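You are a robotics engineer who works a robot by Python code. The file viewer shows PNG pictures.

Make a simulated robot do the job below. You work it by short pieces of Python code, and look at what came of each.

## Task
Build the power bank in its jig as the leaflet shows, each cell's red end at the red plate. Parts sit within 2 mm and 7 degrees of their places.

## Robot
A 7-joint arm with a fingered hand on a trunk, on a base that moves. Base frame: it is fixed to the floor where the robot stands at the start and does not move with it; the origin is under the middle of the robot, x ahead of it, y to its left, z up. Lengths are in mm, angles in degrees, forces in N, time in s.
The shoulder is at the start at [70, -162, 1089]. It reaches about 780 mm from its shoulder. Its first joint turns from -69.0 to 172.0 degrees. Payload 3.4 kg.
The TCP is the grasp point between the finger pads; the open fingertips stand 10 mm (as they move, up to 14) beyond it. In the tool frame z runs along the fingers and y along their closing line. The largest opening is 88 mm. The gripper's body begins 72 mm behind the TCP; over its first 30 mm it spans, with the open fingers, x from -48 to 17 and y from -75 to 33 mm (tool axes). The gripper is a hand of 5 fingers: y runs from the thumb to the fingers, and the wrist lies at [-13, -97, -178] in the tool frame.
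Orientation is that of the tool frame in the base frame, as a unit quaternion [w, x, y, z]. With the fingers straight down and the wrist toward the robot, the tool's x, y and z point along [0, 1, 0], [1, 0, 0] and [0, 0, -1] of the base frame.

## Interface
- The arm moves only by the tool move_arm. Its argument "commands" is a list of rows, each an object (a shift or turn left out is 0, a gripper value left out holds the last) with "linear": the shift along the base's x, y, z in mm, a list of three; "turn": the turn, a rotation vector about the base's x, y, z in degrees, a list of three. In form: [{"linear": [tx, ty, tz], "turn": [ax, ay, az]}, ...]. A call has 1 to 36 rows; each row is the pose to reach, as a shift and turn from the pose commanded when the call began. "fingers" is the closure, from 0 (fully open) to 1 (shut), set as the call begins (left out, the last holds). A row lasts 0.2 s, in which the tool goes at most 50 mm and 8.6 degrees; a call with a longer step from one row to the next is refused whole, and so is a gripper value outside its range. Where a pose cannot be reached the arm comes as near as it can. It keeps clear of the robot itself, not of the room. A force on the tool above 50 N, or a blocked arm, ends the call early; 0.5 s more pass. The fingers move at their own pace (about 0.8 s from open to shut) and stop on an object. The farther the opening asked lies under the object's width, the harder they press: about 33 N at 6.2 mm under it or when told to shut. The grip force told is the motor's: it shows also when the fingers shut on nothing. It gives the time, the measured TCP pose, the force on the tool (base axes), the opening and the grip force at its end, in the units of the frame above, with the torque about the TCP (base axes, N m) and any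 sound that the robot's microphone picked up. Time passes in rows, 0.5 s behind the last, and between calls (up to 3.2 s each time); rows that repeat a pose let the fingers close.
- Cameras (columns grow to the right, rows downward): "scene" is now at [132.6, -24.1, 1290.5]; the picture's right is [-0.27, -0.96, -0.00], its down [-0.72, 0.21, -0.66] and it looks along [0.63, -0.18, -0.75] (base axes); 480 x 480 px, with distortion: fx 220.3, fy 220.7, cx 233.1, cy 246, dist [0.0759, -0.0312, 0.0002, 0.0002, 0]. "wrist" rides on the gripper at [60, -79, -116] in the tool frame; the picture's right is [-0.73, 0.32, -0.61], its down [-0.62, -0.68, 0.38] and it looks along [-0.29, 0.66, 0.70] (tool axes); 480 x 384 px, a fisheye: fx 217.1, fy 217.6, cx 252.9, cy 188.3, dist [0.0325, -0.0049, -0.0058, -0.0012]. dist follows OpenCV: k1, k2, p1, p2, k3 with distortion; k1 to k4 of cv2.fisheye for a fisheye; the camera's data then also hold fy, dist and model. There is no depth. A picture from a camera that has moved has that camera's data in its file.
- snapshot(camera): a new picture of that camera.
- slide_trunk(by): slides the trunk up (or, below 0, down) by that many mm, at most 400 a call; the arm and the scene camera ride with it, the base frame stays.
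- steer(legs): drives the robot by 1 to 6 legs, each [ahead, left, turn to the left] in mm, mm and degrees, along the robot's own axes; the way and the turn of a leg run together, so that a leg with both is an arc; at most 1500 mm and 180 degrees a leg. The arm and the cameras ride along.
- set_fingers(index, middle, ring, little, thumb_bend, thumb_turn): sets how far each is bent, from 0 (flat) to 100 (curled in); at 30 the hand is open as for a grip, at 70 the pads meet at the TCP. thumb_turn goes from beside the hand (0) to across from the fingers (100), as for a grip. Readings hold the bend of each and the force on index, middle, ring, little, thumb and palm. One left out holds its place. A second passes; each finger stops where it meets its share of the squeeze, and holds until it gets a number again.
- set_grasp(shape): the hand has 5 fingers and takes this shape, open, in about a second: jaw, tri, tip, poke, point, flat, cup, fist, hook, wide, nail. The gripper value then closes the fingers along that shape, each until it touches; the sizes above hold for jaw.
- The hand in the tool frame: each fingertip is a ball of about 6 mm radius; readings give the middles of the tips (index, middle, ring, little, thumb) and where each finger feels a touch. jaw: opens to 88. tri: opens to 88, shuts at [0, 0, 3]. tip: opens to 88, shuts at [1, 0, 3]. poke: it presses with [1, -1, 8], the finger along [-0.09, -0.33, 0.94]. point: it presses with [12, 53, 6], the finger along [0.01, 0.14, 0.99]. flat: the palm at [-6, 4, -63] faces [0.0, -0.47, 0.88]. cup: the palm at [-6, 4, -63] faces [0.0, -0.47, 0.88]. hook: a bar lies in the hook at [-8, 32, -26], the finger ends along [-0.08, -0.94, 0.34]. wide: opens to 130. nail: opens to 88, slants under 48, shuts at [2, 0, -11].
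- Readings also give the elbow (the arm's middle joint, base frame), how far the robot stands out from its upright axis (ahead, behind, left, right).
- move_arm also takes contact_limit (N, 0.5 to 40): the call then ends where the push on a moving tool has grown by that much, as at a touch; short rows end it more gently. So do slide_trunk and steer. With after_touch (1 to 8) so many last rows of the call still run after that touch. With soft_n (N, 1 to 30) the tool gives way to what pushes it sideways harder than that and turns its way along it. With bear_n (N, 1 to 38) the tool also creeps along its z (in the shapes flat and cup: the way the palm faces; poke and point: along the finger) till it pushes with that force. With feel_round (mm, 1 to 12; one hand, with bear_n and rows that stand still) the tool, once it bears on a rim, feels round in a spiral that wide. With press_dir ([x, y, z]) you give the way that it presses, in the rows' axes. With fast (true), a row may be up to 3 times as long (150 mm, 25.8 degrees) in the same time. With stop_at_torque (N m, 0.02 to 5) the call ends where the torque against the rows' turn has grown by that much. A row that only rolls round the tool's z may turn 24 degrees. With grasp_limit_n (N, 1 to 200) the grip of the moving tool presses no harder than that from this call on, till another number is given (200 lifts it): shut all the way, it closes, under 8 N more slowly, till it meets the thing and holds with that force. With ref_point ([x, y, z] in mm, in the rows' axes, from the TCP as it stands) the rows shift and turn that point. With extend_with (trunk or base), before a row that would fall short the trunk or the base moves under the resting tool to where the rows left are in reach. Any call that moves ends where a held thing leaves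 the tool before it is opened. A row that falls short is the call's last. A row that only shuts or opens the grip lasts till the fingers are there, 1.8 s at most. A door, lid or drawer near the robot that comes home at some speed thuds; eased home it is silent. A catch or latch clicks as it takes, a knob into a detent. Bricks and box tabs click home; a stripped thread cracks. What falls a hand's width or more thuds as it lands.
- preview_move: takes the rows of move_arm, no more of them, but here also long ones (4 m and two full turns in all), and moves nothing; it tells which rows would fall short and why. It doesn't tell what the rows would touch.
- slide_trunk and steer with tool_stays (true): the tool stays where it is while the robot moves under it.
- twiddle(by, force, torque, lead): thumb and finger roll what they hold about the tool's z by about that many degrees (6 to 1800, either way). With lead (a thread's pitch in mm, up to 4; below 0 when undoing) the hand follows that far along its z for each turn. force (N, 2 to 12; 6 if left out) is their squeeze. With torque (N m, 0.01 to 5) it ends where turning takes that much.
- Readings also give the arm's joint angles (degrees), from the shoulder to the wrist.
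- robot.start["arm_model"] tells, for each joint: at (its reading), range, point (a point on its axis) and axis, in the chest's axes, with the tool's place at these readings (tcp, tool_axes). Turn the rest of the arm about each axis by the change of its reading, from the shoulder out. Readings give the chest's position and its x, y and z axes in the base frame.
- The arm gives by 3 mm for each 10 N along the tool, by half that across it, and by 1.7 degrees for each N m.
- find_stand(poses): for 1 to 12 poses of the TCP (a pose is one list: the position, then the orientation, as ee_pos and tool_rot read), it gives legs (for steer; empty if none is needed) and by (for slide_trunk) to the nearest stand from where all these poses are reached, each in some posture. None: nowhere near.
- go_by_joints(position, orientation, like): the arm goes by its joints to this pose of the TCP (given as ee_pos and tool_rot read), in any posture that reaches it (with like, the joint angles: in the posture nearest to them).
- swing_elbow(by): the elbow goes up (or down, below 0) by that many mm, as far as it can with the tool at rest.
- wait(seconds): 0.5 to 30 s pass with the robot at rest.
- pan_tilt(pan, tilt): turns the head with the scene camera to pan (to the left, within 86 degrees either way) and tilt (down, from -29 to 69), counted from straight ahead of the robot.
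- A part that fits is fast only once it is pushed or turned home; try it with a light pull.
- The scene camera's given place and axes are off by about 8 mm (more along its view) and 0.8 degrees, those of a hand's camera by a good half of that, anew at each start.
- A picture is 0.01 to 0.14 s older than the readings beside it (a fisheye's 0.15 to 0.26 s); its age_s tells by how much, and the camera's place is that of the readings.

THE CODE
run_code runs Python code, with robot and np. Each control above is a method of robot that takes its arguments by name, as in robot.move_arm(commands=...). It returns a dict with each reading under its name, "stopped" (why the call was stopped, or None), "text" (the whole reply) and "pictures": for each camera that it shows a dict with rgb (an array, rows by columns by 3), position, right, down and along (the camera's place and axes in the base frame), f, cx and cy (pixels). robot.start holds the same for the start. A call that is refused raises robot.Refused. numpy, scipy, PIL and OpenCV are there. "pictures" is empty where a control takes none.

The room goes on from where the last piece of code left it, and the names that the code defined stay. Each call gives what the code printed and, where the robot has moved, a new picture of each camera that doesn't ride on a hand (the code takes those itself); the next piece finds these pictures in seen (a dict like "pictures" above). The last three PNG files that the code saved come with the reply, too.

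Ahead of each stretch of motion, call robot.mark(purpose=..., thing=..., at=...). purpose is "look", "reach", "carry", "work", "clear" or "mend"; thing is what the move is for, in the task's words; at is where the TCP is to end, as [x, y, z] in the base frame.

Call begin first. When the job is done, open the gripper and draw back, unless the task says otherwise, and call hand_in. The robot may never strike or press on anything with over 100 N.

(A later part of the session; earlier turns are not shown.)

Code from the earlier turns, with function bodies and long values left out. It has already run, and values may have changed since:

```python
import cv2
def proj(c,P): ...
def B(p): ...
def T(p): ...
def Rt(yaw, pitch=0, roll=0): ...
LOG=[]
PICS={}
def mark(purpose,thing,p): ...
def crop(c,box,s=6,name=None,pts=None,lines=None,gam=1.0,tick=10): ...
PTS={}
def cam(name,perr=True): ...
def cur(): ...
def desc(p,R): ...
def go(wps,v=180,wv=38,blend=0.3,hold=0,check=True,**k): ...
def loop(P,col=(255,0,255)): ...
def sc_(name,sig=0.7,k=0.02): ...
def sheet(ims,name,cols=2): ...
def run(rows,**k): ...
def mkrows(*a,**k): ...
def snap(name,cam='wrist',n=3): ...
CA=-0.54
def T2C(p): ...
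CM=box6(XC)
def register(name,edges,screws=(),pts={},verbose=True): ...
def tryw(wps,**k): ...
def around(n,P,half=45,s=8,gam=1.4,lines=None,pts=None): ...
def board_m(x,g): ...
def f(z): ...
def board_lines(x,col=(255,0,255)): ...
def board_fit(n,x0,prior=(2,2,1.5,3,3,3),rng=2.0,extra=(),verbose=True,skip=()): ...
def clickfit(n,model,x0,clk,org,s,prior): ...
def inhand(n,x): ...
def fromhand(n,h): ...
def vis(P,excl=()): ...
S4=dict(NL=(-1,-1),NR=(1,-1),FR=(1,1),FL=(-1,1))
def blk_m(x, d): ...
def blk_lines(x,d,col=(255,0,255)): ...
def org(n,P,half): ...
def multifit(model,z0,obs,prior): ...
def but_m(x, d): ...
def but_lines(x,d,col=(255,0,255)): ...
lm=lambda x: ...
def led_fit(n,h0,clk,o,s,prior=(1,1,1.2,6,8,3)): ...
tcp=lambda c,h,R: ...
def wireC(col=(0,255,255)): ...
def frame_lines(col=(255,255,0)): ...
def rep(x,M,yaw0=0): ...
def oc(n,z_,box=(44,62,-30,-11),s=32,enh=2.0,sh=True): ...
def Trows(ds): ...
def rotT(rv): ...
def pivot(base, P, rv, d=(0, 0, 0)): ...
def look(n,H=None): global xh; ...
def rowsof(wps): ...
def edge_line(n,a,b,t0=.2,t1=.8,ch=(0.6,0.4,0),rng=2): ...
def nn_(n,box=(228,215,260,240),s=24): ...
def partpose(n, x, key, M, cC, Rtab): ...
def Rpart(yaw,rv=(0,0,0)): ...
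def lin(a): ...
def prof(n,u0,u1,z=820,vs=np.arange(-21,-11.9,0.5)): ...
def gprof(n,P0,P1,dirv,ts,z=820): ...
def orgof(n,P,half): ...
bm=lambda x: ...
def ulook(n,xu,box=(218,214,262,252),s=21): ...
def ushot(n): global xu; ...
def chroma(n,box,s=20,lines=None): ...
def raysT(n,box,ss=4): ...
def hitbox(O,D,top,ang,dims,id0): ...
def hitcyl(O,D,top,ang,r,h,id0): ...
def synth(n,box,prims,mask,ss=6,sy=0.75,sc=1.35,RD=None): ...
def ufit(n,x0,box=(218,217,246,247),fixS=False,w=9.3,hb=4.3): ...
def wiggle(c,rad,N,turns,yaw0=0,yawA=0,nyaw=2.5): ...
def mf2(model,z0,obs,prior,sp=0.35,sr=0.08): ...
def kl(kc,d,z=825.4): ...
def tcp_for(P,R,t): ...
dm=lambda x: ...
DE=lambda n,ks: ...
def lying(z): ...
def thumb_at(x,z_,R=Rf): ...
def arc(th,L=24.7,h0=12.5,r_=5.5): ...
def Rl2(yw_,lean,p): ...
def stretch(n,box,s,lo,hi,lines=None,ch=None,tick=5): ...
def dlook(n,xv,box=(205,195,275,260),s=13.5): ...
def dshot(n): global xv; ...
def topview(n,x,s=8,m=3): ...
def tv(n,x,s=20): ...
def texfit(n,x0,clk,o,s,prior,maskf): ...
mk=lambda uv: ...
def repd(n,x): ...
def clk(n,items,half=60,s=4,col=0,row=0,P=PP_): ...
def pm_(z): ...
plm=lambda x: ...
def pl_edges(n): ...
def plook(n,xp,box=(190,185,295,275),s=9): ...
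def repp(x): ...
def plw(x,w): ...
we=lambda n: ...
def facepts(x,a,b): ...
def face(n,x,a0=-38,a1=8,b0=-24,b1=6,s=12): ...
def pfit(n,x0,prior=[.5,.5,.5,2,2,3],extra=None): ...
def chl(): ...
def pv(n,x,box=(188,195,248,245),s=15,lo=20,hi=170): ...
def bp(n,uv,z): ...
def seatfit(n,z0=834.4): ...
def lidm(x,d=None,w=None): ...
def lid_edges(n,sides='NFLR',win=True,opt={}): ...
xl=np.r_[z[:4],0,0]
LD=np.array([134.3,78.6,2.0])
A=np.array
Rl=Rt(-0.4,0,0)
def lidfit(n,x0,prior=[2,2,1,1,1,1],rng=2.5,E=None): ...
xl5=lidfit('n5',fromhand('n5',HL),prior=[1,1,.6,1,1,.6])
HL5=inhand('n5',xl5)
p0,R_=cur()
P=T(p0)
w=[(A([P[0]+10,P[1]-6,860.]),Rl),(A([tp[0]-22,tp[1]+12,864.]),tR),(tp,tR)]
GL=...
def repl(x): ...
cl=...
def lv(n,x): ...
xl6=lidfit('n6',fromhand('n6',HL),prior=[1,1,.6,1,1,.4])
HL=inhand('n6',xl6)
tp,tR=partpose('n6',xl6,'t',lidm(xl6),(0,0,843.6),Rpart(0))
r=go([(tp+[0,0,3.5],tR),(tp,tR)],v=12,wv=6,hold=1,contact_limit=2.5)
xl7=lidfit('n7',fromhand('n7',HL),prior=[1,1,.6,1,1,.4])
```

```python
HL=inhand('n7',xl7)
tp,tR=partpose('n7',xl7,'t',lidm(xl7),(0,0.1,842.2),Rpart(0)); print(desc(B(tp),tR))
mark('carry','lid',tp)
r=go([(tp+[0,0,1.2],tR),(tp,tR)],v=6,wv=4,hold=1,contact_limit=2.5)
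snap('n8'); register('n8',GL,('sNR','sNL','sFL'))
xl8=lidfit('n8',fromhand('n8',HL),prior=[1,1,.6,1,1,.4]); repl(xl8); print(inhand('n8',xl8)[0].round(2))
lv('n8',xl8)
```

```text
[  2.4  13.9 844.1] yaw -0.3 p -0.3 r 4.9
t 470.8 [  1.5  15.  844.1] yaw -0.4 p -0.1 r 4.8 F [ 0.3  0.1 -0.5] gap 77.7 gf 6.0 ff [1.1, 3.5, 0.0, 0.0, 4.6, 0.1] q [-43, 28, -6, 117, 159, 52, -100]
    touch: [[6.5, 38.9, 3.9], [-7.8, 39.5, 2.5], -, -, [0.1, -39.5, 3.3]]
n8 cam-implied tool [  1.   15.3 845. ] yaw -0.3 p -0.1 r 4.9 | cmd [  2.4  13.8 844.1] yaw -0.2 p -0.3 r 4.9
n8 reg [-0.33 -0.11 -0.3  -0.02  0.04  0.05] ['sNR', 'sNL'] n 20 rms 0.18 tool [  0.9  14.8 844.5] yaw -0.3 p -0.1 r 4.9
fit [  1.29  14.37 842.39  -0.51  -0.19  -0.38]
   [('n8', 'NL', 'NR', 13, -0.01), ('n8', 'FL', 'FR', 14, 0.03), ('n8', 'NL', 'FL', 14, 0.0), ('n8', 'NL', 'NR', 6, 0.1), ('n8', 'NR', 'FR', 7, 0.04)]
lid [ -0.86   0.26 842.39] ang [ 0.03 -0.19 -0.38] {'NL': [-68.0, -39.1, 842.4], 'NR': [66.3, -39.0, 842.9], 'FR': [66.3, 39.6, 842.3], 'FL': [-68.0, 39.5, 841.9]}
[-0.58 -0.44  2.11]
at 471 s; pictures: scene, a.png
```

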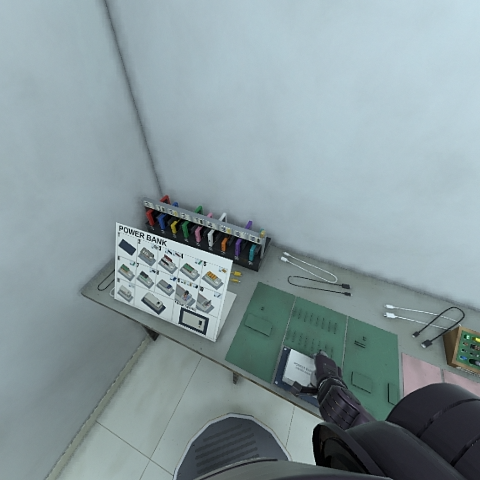

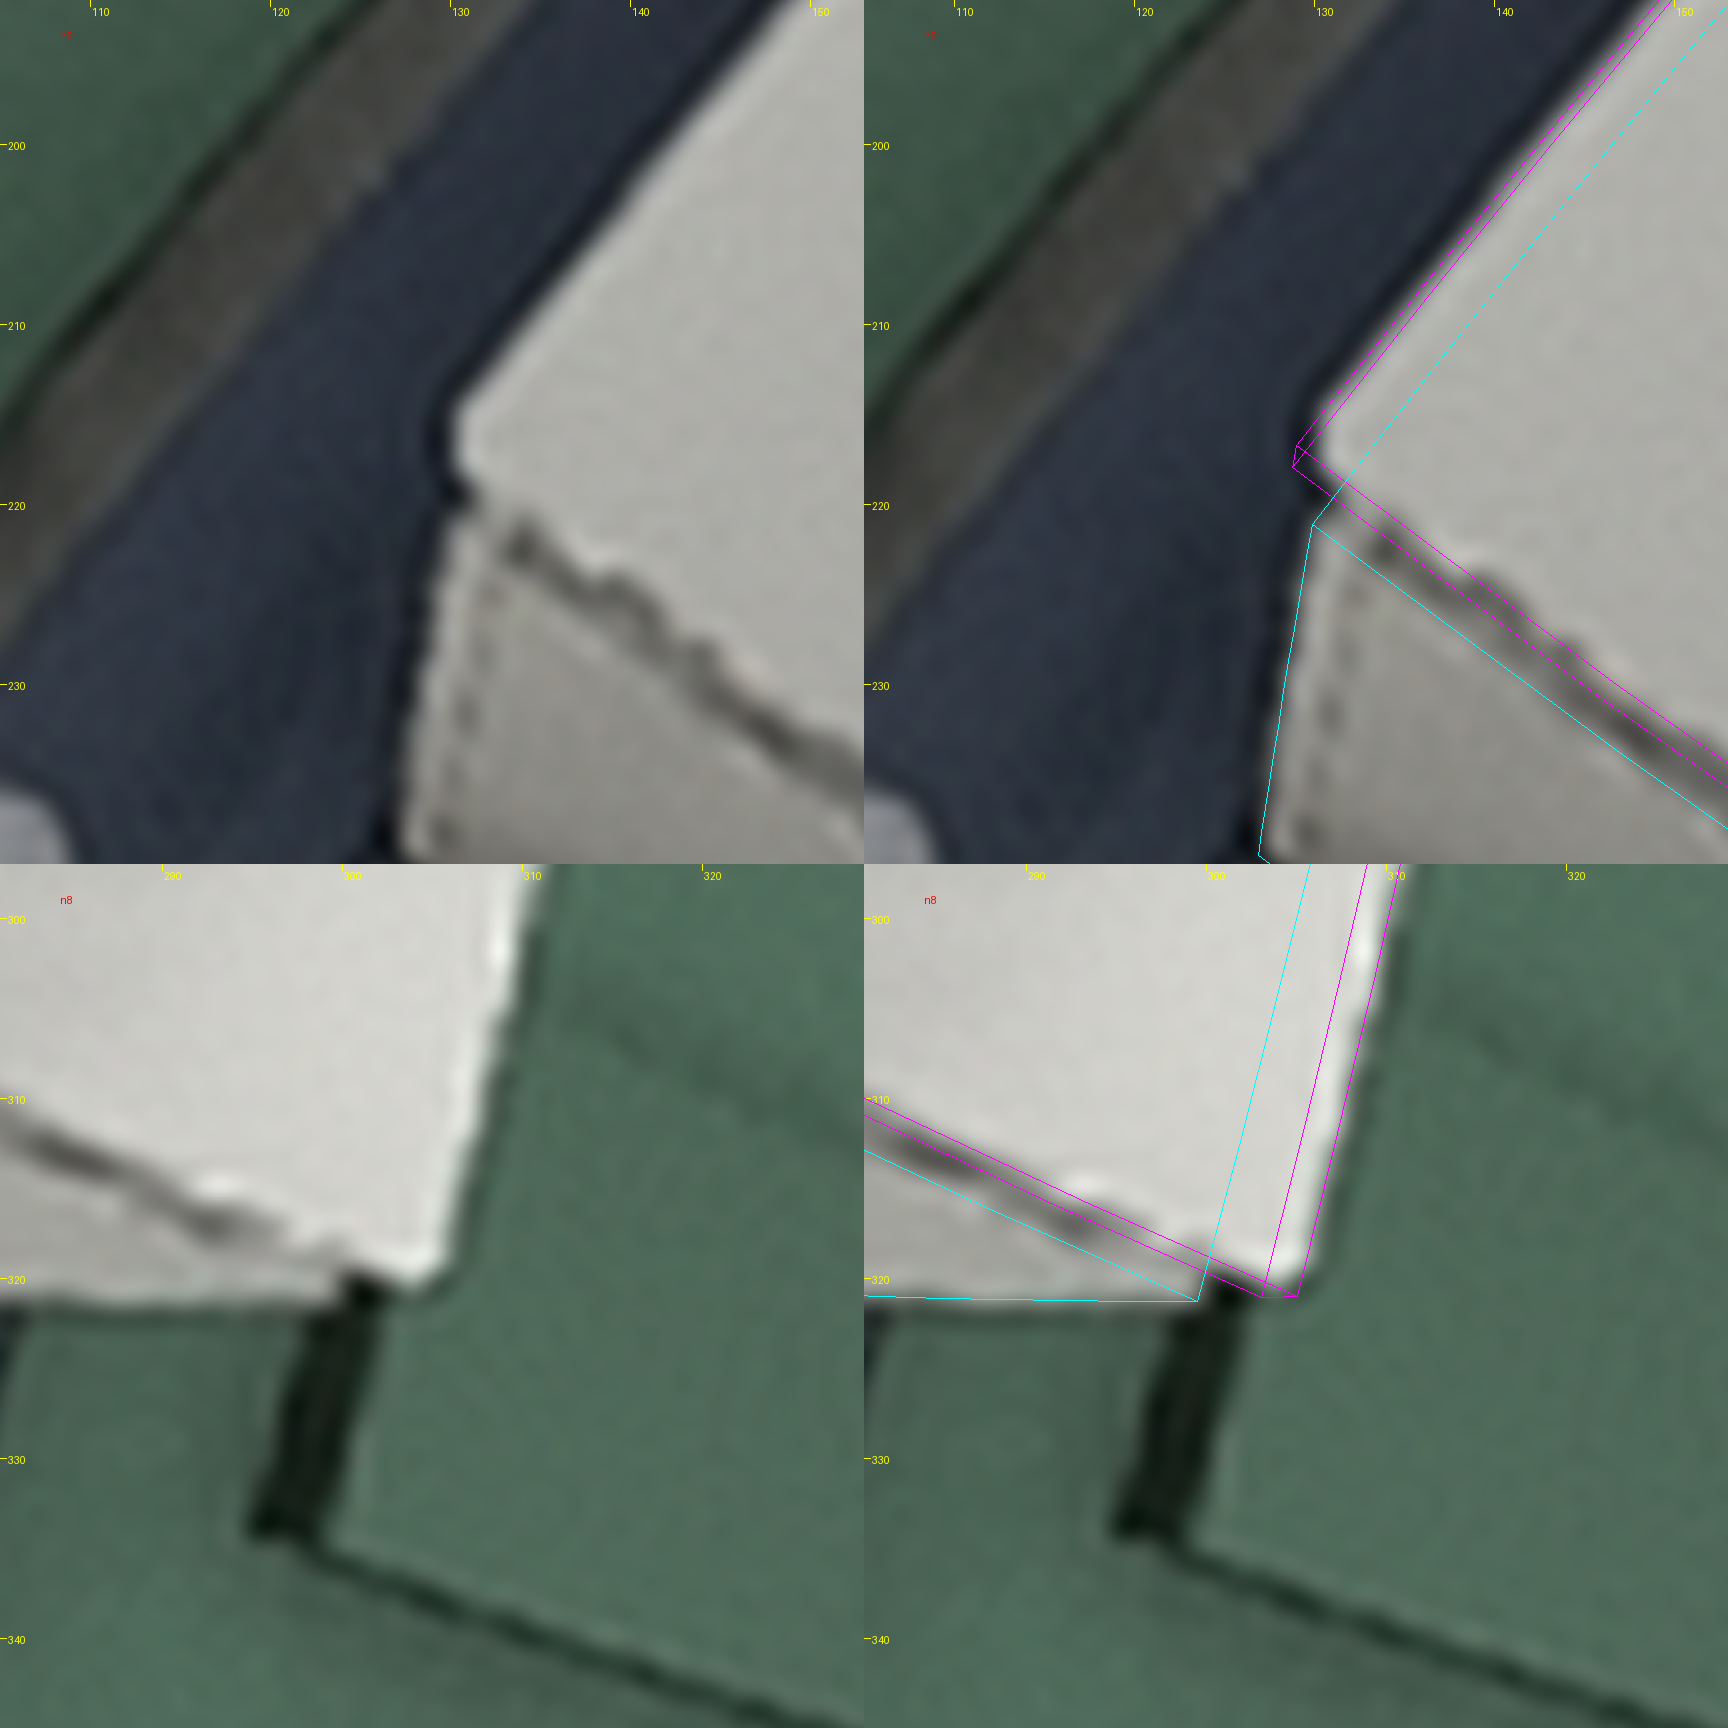

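```python
HL=inhand('n8',xl8)
p0,R_=cur(); mark('carry','lid',T(p0)+[0.6,-0.2,-4])
r=run(Trows([(0.6,-0.2,-0.4)]+[(0.6,-0.2,-0.4-0.6*i) for i in range(1,9)]),contact_limit=3.5)
snap('n9'); register('n9',GL,('sNR','sNL','sFL'))
xl9=lidfit('n9',fromhand('n9',HL),prior=[1,1,.8,1,1,.4],rng=2); repl(xl9); print(inhand('n9',xl9)[0].round(2))
lv('n9',xl9)
crop(sc_('n9'),(70,100,350,384),4.5,gam=1.0,name='c.png');
```

```text
t 473.5 [  1.6  15.6 840.4] yaw -0.2 p -0.1 r 4.8 F [ 0.3 -0.4  0.2] gap 75.5 gf 6.3 ff [0.8, 2.9, 0.0, 0.0, 4.6, 0.0] q [-43, 28, -6, 116, 158, 51, -100]
    touch: [[6.8, 39.4, 1.6], [-7.5, 38.8, 2.7], -, -, [0.2, -38.4, 1.7]]
    stopped in row 9: the force on the tool changed by as much as was asked; the commanded pose now lies on the row's line, as far along as the tool got
    cmd [  3.   13.6 840.2] yaw -0.2 p -0.3 r 4.9
n9 cam-implied tool [  1.   14.5 840.9] yaw -0.2 p 0.0 r 4.8 | cmd [  3.   13.6 840.2] yaw -0.2 p -0.3 r 4.9
n9 reg [-0.09  0.14 -0.16  0.02 -0.   -0.  ] ['sNR', 'sNL'] n 20 rms 0.17 tool [  1.5  14.7 840.6] yaw -0.2 p -0.0 r 4.8
fit [  2.09  14.46 839.92  -0.38   0.17  -0.43]
   [('n9', 'NL', 'NR', 14, -0.0), ('n9', 'FL', 'FR', 14, 0.09), ('n9', 'NL', 'FL', 14, 0.0), ('n9', 'NL', 'NR', 6, 0.11), ('n9', 'NR', 'FR', 7, 0.01)]
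lid [ -0.07   0.36 839.92] ang [ 0.16  0.17 -0.43] {'NL': [-67.1, -39.1, 840.4], 'NR': [67.2, -38.8, 840.0], 'FR': [67.0, 39.8, 839.4], 'FL': [-67.3, 39.5, 839.8]}
[-0.64 -0.29  0.59]
at 473 s; pictures: scene, a.png, c.png
```

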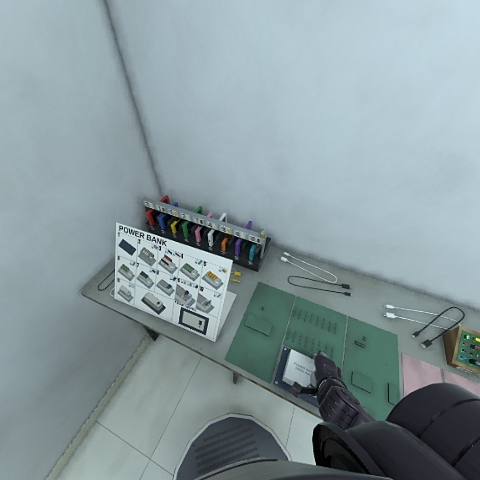

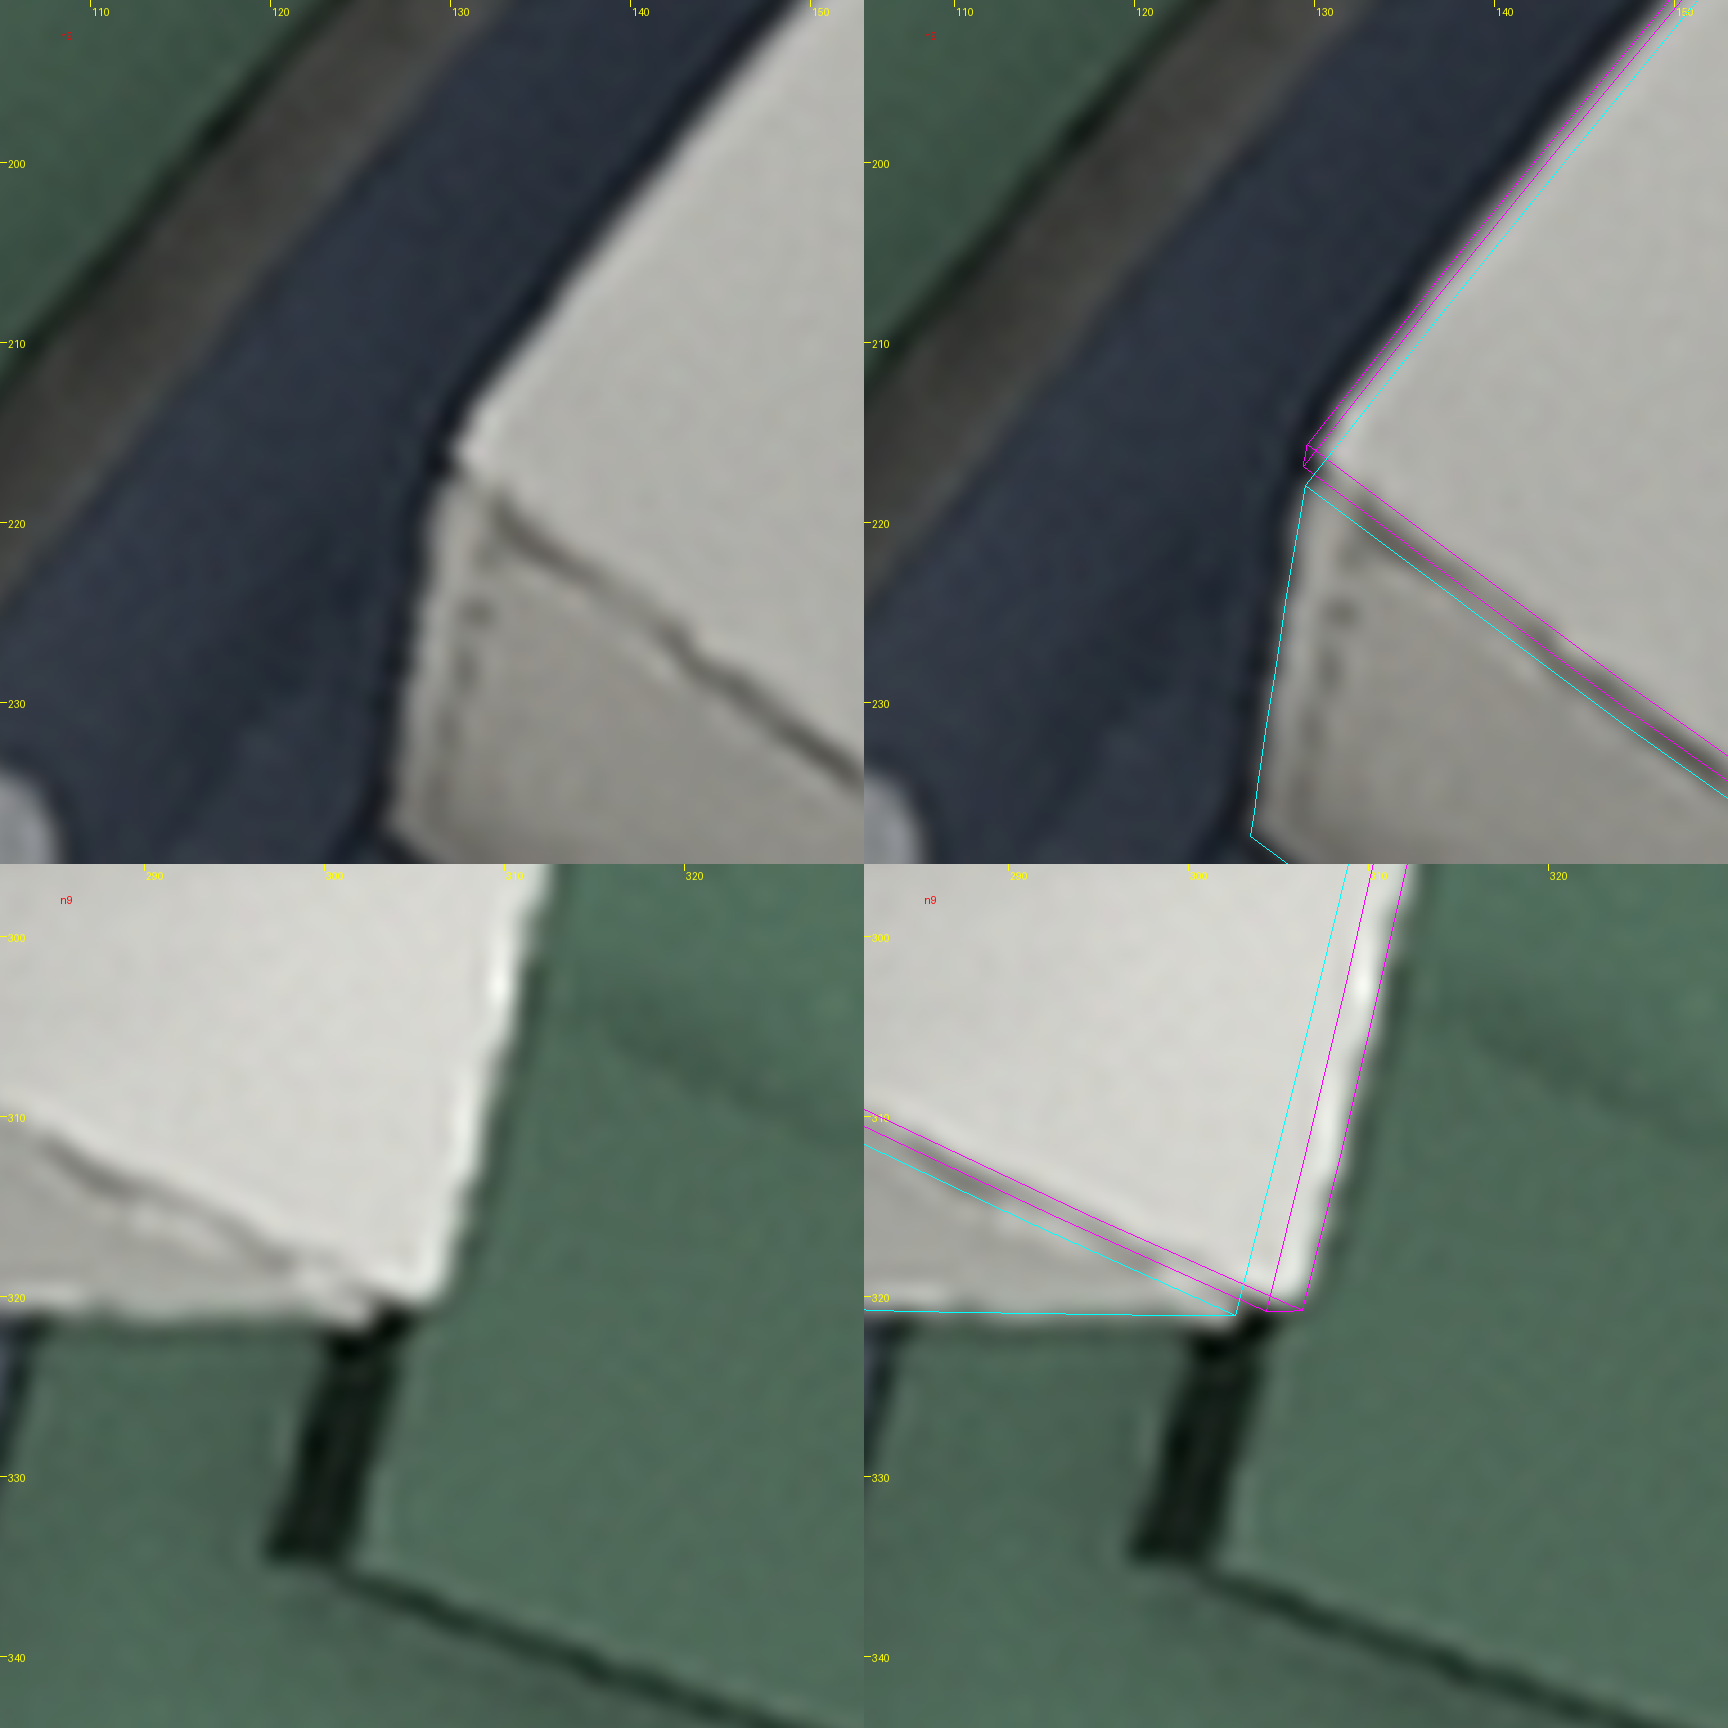

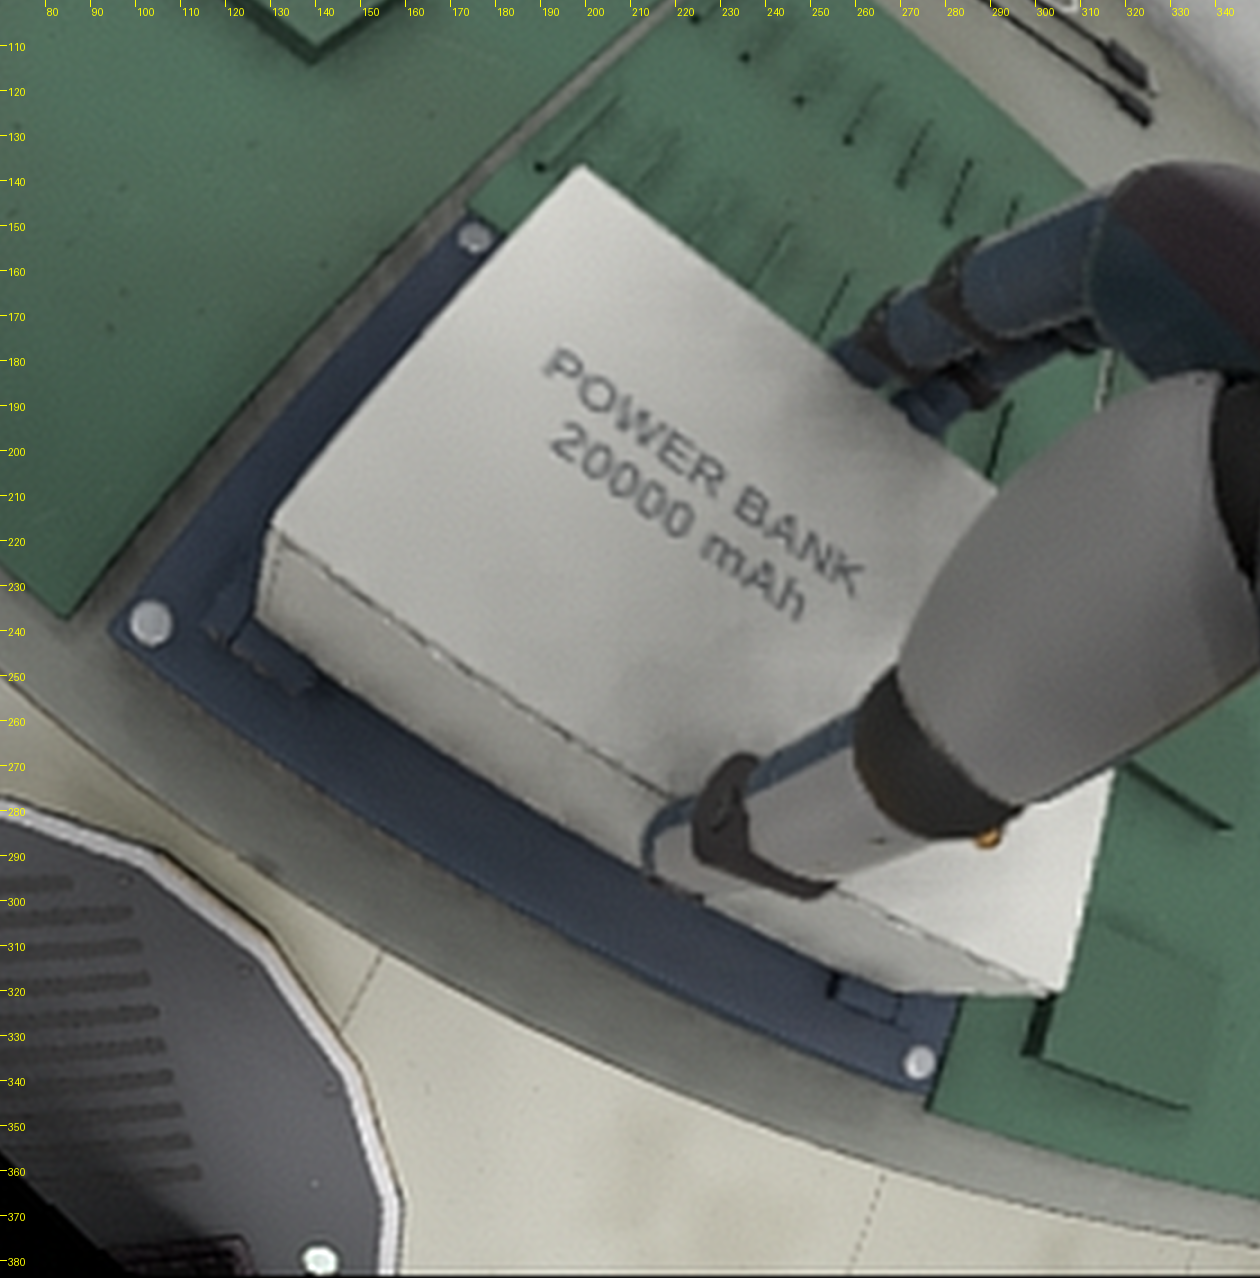

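```python
p0,R_=cur(); P=T(p0); Rf=Rt(-0.4,0,0)
mark('clear','lid',P+[-2,0,16])
rows=Trows([(0,0,0)]*2)+mkrows([(P+[0,0,8],R_),(P+[-2,0,16],Rf)],40,15,0.3)
r=run(rows,fingers=0.0,grasp_limit_n=30)
snap('n10'); register('n10',GL,('sNR','sNL','sFL'))
xl10=lidfit('n10',xl9,prior=[1,1,.8,1,1,.4],rng=2); repl(xl10)
crop(sc_('n10'),(70,100,350,384),4.5,gam=1.0,name='c.png');
```

```text
t 476.0 [ -0.3  14.4 856. ] yaw -0.3 p 0.5 r 0.3 F [-0.1  0.4 -0.4] gap 86.3 gf 0.1 ff [0.0, 0.1, 0.1, 0.1, 0.0, 0.0] q [-42, 28, -8, 120, 159, 60, -104]
    heard: snap
n10 cam-implied tool [ -1.   13.9 856.2] yaw -0.3 p 0.5 r 0.3 | cmd [  1.   13.7 856.2] yaw -0.4 p 0.0 r 0.0
n10 reg [ 0.14 -0.28  0.76 -0.01 -0.03 -0.02] ['sNR', 'sNL', 'sFL'] n 20 rms 0.16 tool [ -0.3  14.9 855.8] yaw -0.3 p 0.5 r 0.3
fit [  2.06  14.46 839.88  -0.66   0.17  -0.44]
   [('n10', 'NL', 'NR', 13, 0.0), ('n10', 'FL', 'FR', 14, 0.0), ('n10', 'NL', 'FL', 14, 0.01), ('n10', 'NL', 'NR', 5, 0.1), ('n10', 'NR', 'FR', 7, -0.0)]
lid [ -0.1    0.36 839.88] ang [-0.12  0.17 -0.44] {'NL': [-67.3, -38.8, 840.4], 'NR': [67.0, -39.1, 840.0], 'FR': [67.1, 39.5, 839.4], 'FL': [-67.2, 39.8, 839.8]}
at 476 s; pictures: scene, c.png
```

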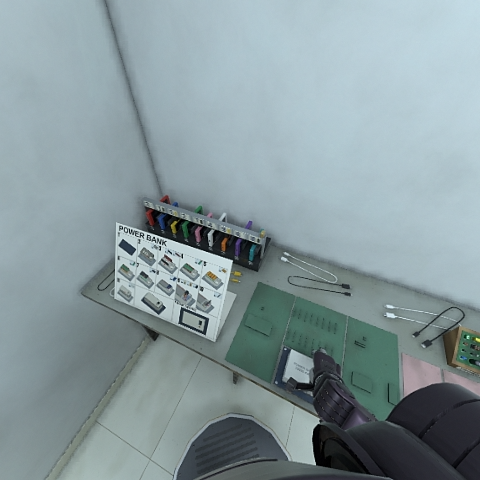

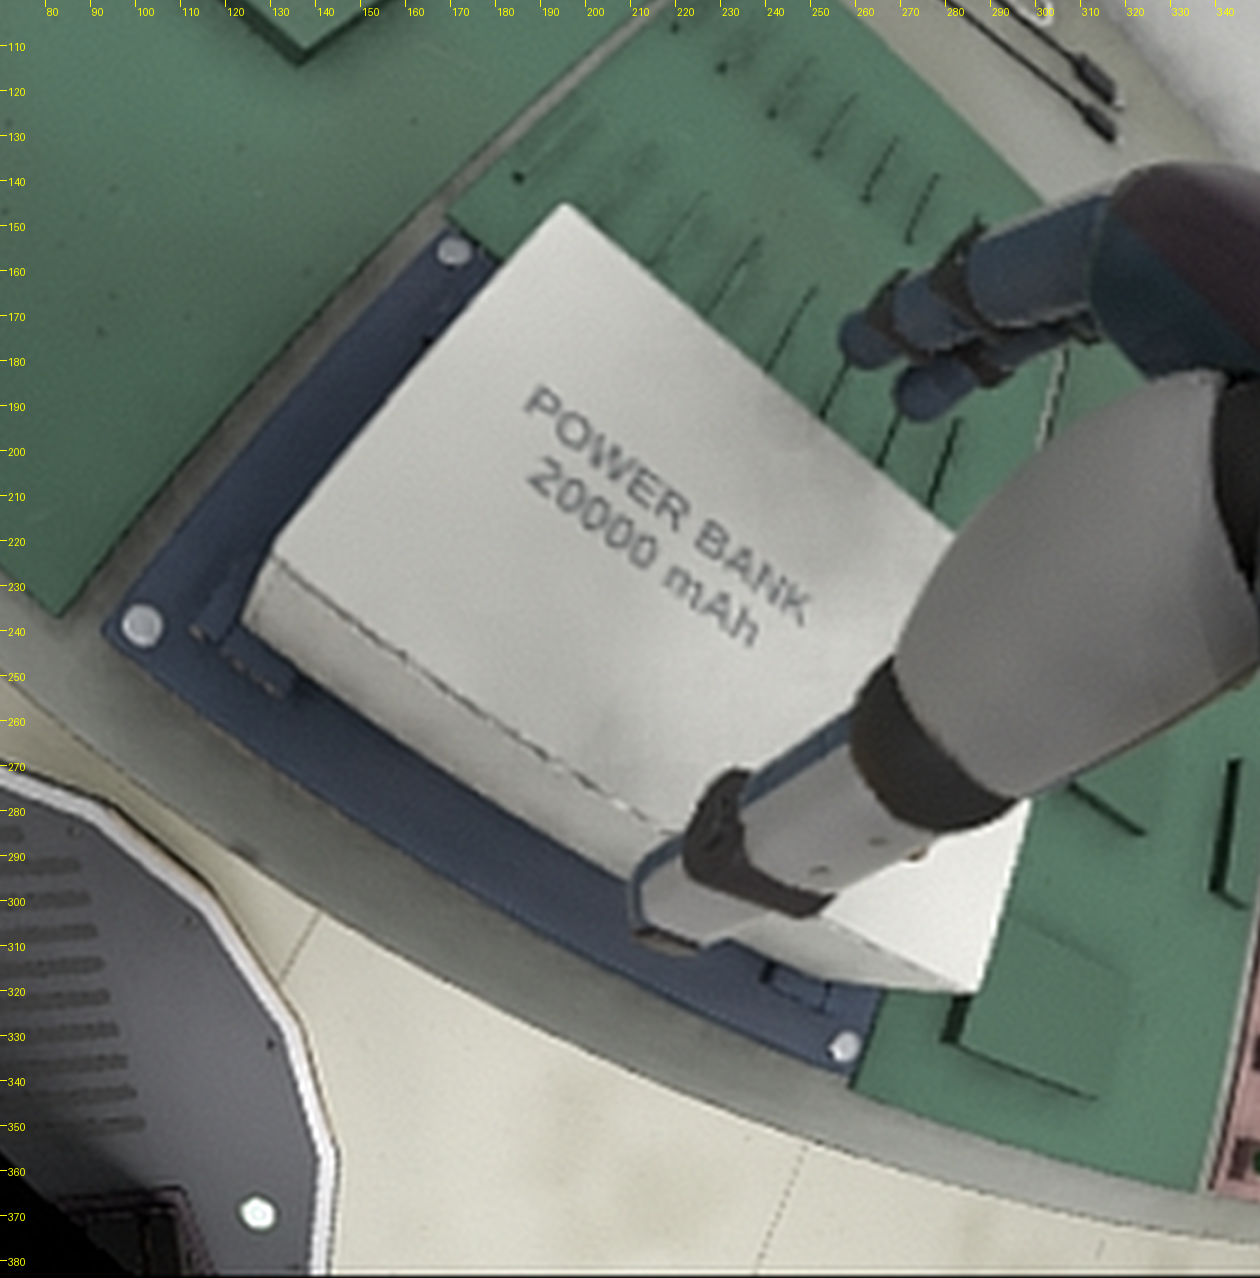

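```python
p0,R_=cur(); P=T(p0); mark('work','lid',P+[0,0,-9])
r=run(Trows([(0,0,0),(0,0,-1),(0,0,-3),(0,0,-5)]+[(0,0,-5-1.0*i) for i in range(1,13)]),fingers=0.6,contact_limit=18)
print(r['fingertips'])
snap('n11'); register('n11',GL,('sNR','sNL','sFL'))
E=lid_edges('n11','NFL',False,opt={'N':{'t1':0.5},'F':{'t1':0.4}})+DE('n11',[('NL','NR',{'t0':0.6,'t1':0.97,'n':8}),('NR','FR',{'t0':0.03,'t1':0.4,'n':8})])
xl11=lidfit('n11',xl10,prior=[1,1,.8,1,1,.4],rng=2,E=E); repl(xl11)
crop(sc_('n11'),(70,100,350,384),4.5,gam=1.0,name='c.png');
lv('n11',xl11)
```

```text
t 480.6 [ -0.3  15.6 850.5] yaw -0.3 p 0.0 r 0.6 F [0.5 0.2 2.3] gap 34.0 gf 0.2 ff [0.6, 1.5, 0.0, 0.0, 0.0, 0.0] q [-41, 28, -8, 119, 158, 59, -102]
    touch: [[8.7, 25.2, 10.3], [-10.6, 23.1, 9.2], -, -, -]
    stopped in row 14: the force on the tool changed by as much as was asked; the commanded pose now lies on the row's line, as far along as the tool got
    cmd [  0.3  14.9 849.3] yaw -0.4 p 0.0 r 0.0
[[8.3, 22.9, 4.5], [-7.6, 23.3, 4.2], [-20.2, -6.2, -45.5], [-30.8, -7.6, -52.1], [0.4, -24.1, 2.9]]
n11 cam-implied tool [ -0.6  14.2 850.3] yaw -0.4 p 0.1 r 0.5 | cmd [  0.3  14.9 849.3] yaw -0.4 p 0.0 r 0.0
n11 reg [-0.61 -0.57  0.53 -0.01  0.02 -0.01] ['sNR', 'sNL', 'sFL'] n 20 rms 0.23 tool [ -1.1  15.5 849.8] yaw -0.3 p 0.1 r 0.6
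fit [  2.01  14.44 839.94  -0.6    0.11  -0.39]
   [('n11', 'NL', 'NR', 14, -0.0), ('n11', 'FL', 'FR', 14, 0.0), ('n11', 'NL', 'FL', 14, -0.0), ('n11', 'NL', 'NR', 8, 0.04), ('n11', 'NR', 'FR', 8, -0.0)]
lid [ -0.14   0.33 839.94] ang [-0.06  0.11 -0.39] {'NL': [-67.3, -38.9, 840.3], 'NR': [67.0, -39.0, 840.1], 'FR': [67.0, 39.6, 839.6], 'FL': [-67.3, 39.7, 839.8]}
at 481 s; pictures: scene, c.png, a.png
```

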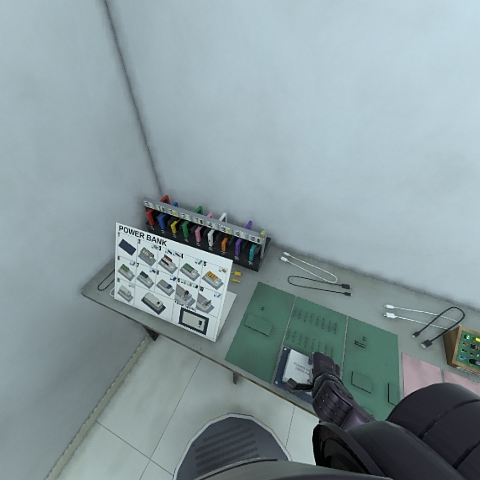

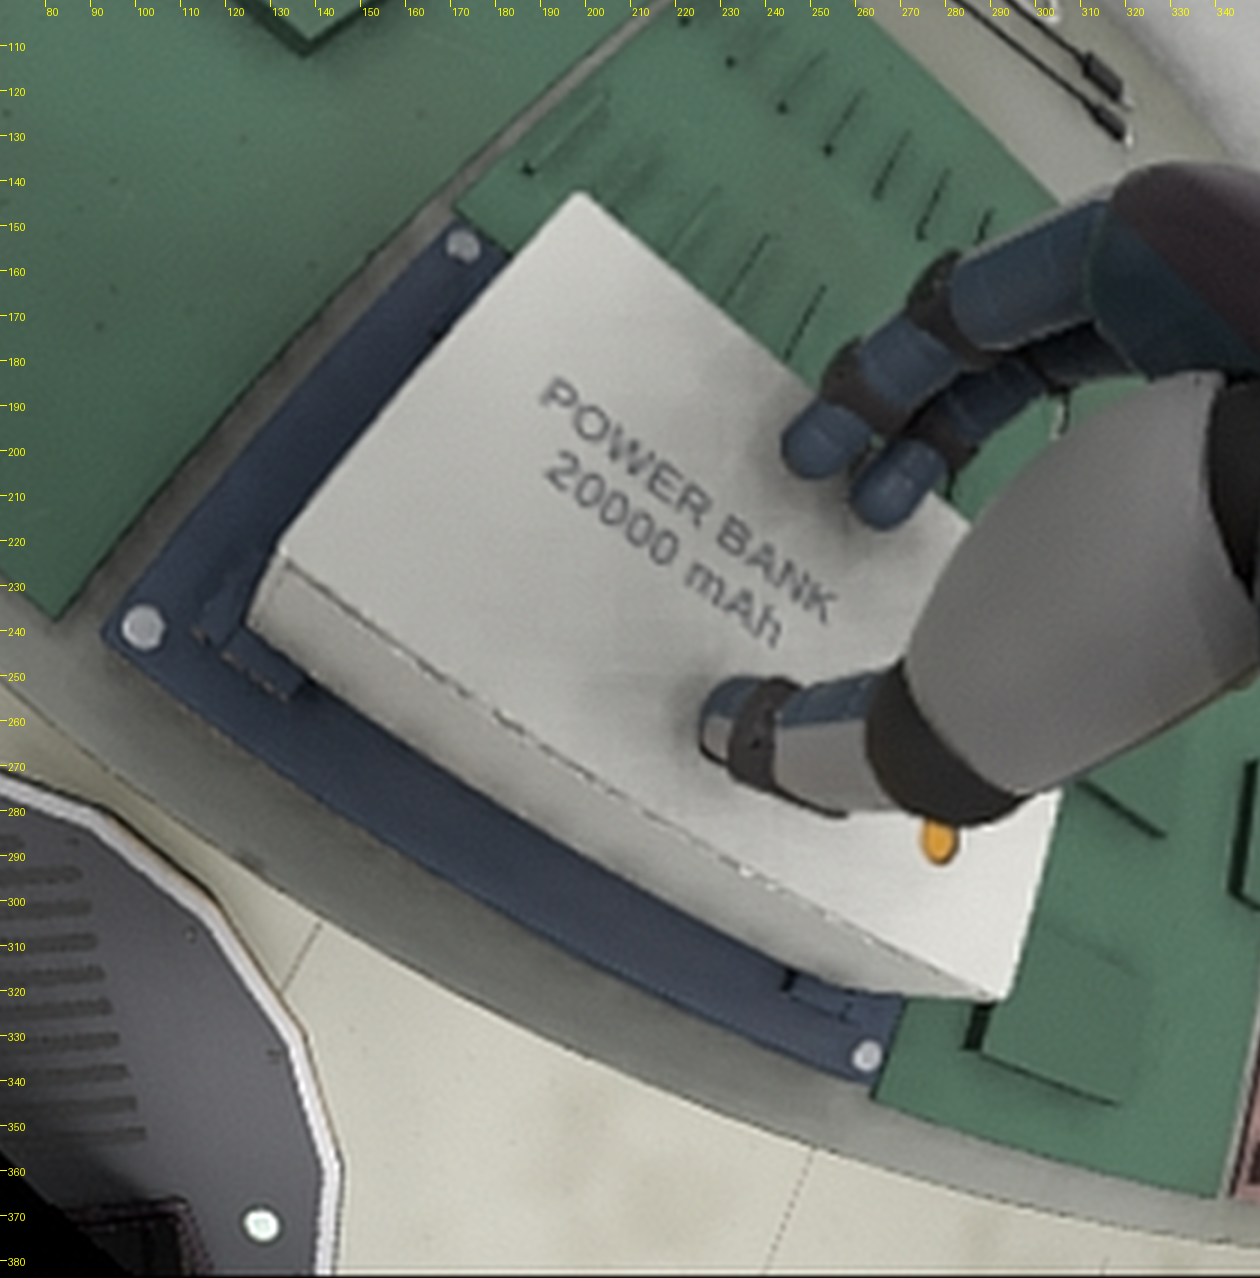

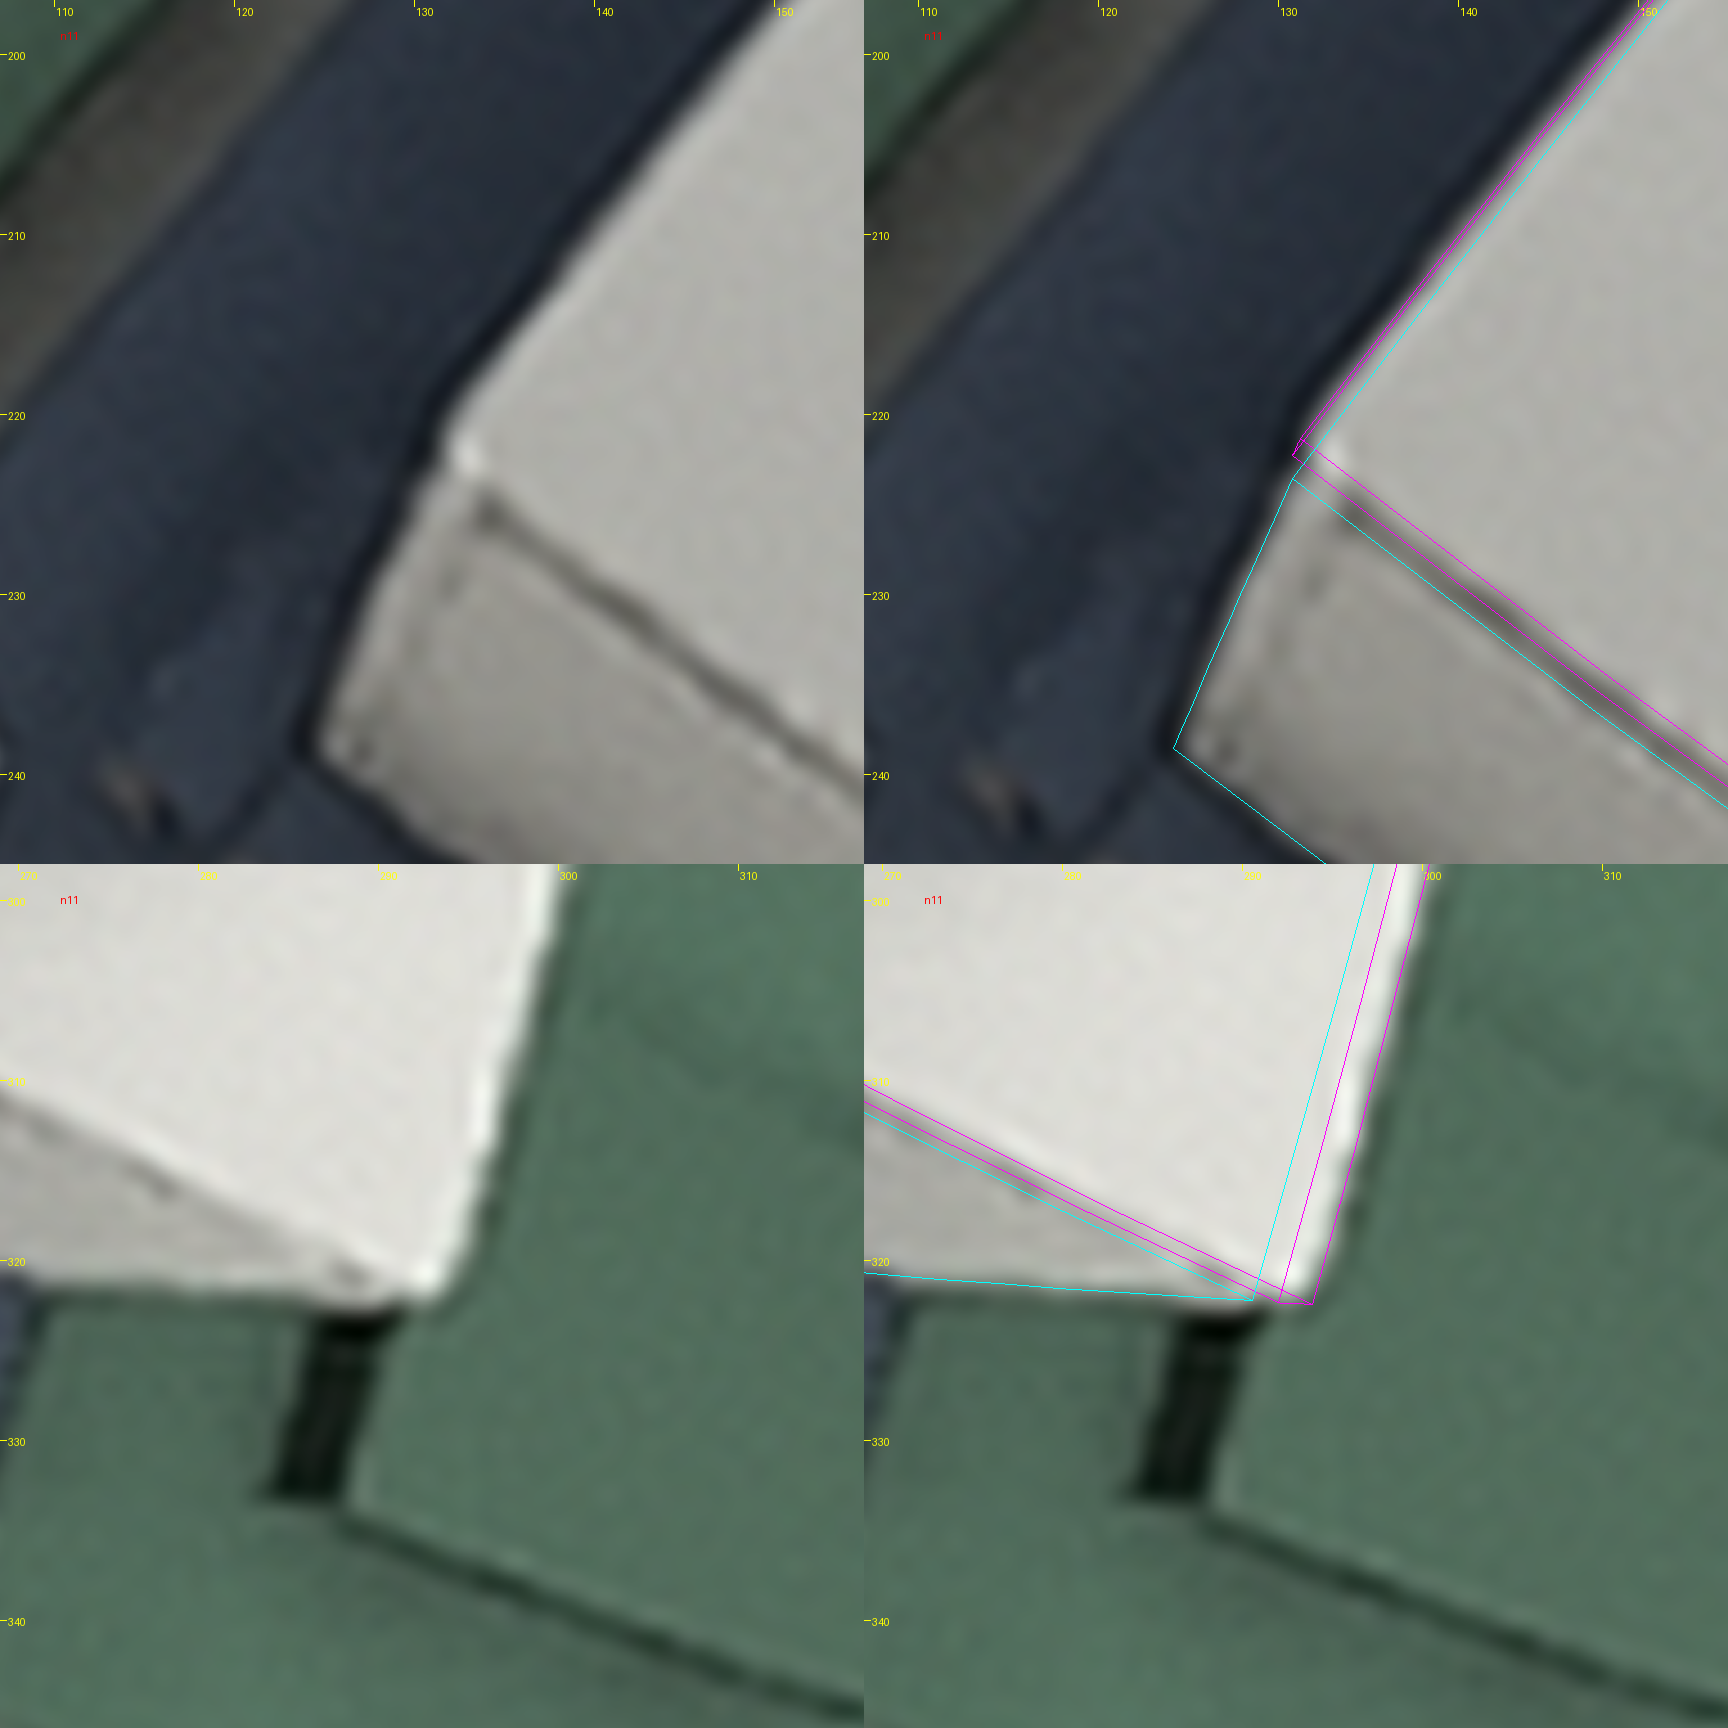

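```python
for i,t in enumerate(LOG):
    if 'heard' in t:
        d=dict(l.split(': ',1) for l in t.split('\n') if ': ' in l); print(d['time'],d['heard'],d['wrist_force'],d['finger_gap'],[l for l in t.split('\n') if 'stopped' in l])
def prof(n,A_,B_,dirv,ss):
    c=cam(n); raw=PICS[n]['raw'].mean(2).astype(np.float32); out=[]
    for s in ss:
        P=np.linspace(A_,B_,60)+np.array(dirv)*s; uv=proj(c,B(P))-0.5
        out.append(cv2.remap(raw,uv[:,0].astype(np.float32)[None],uv[:,1].astype(np.float32)[None],cv2.INTER_CUBIC).mean())
    return np.array(out)
M=lidm(xl); ss=np.arange(-9,5.1,0.5)
print(ss)
for n,a,b,t0,t1 in [('gE','FR','FL',0.05,0.35),('pE','FR','FL',0.05,0.3),('gA','NR','FR',0.05,0.4),('r12','NL','NR',0.5,0.95),('n1','NR','FR',.1,.9)]:
    print(n,prof(n,M[a]+(M[b]-M[a])*t0,M[a]+(M[b]-M[a])*t1,(0,0,1),ss).round().astype(int).tolist())
```

```text
25.9 snap [0.3, 3.4, 6.5] 74.0 []
271.2 snap [0.4, -2.1, -1.7] 15.2 ["stopped in row 5: the force on the tool changed by as much as was asked; the commanded pose now lies on the row's line, as far along as the tool got"]
356.2 snap [0.0, 0.1, 3.1] 5.3 []
422.7 snap [-0.2, -0.2, 2.2] 18.1 ["stopped in row 8: the force on the tool changed by as much as was asked; the commanded pose now lies on the row's line, as far along as the tool got"]
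476.0 snap [0.4, -0.1, -0.4] 86.3 []
[-9.  -8.5 -8.  -7.5 -7.  -6.5 -6.  -5.5 -5.  -4.5 -4.  -3.5 -3.  -2.5
 -2.  -1.5 -1.  -0.5  0.   0.5  1.   1.5  2.   2.5  3.   3.5  4.   4.5
  5. ]
gE [28, 27, 26, 25, 25, 23, 22, 20, 18, 15, 14, 16, 21, 29, 39, 51, 70, 100, 137, 171, 192, 200, 201, 199, 198, 198, 198, 198, 198]
pE [31, 29, 27, 25, 23, 20, 18, 17, 15, 14, 12, 12, 13, 17, 24, 34, 47, 65, 87, 113, 142, 167, 186, 197, 201, 201, 200, 199, 198]
gA [37, 35, 34, 32, 31, 31, 30, 29, 29, 28, 28, 31, 38, 48, 63, 84, 109, 136, 160, 177, 185, 188, 187, 186, 185, 185, 185, 186, 186]
r12 [66, 64, 62, 60, 57, 54, 50, 47, 44, 42, 40, 38, 39, 44, 54, 70, 90, 112, 136, 159, 179, 196, 206, 211, 212, 211, 210, 210, 209]
n1 [36, 35, 34, 33, 34, 36, 39, 44, 51, 60, 70, 82, 96, 110, 123, 137, 149, 160, 170, 177, 184, 189, 193, 196, 198, 199, 199, 199, 199]
at 481 s; pictures: none, as the robot has not moved
```

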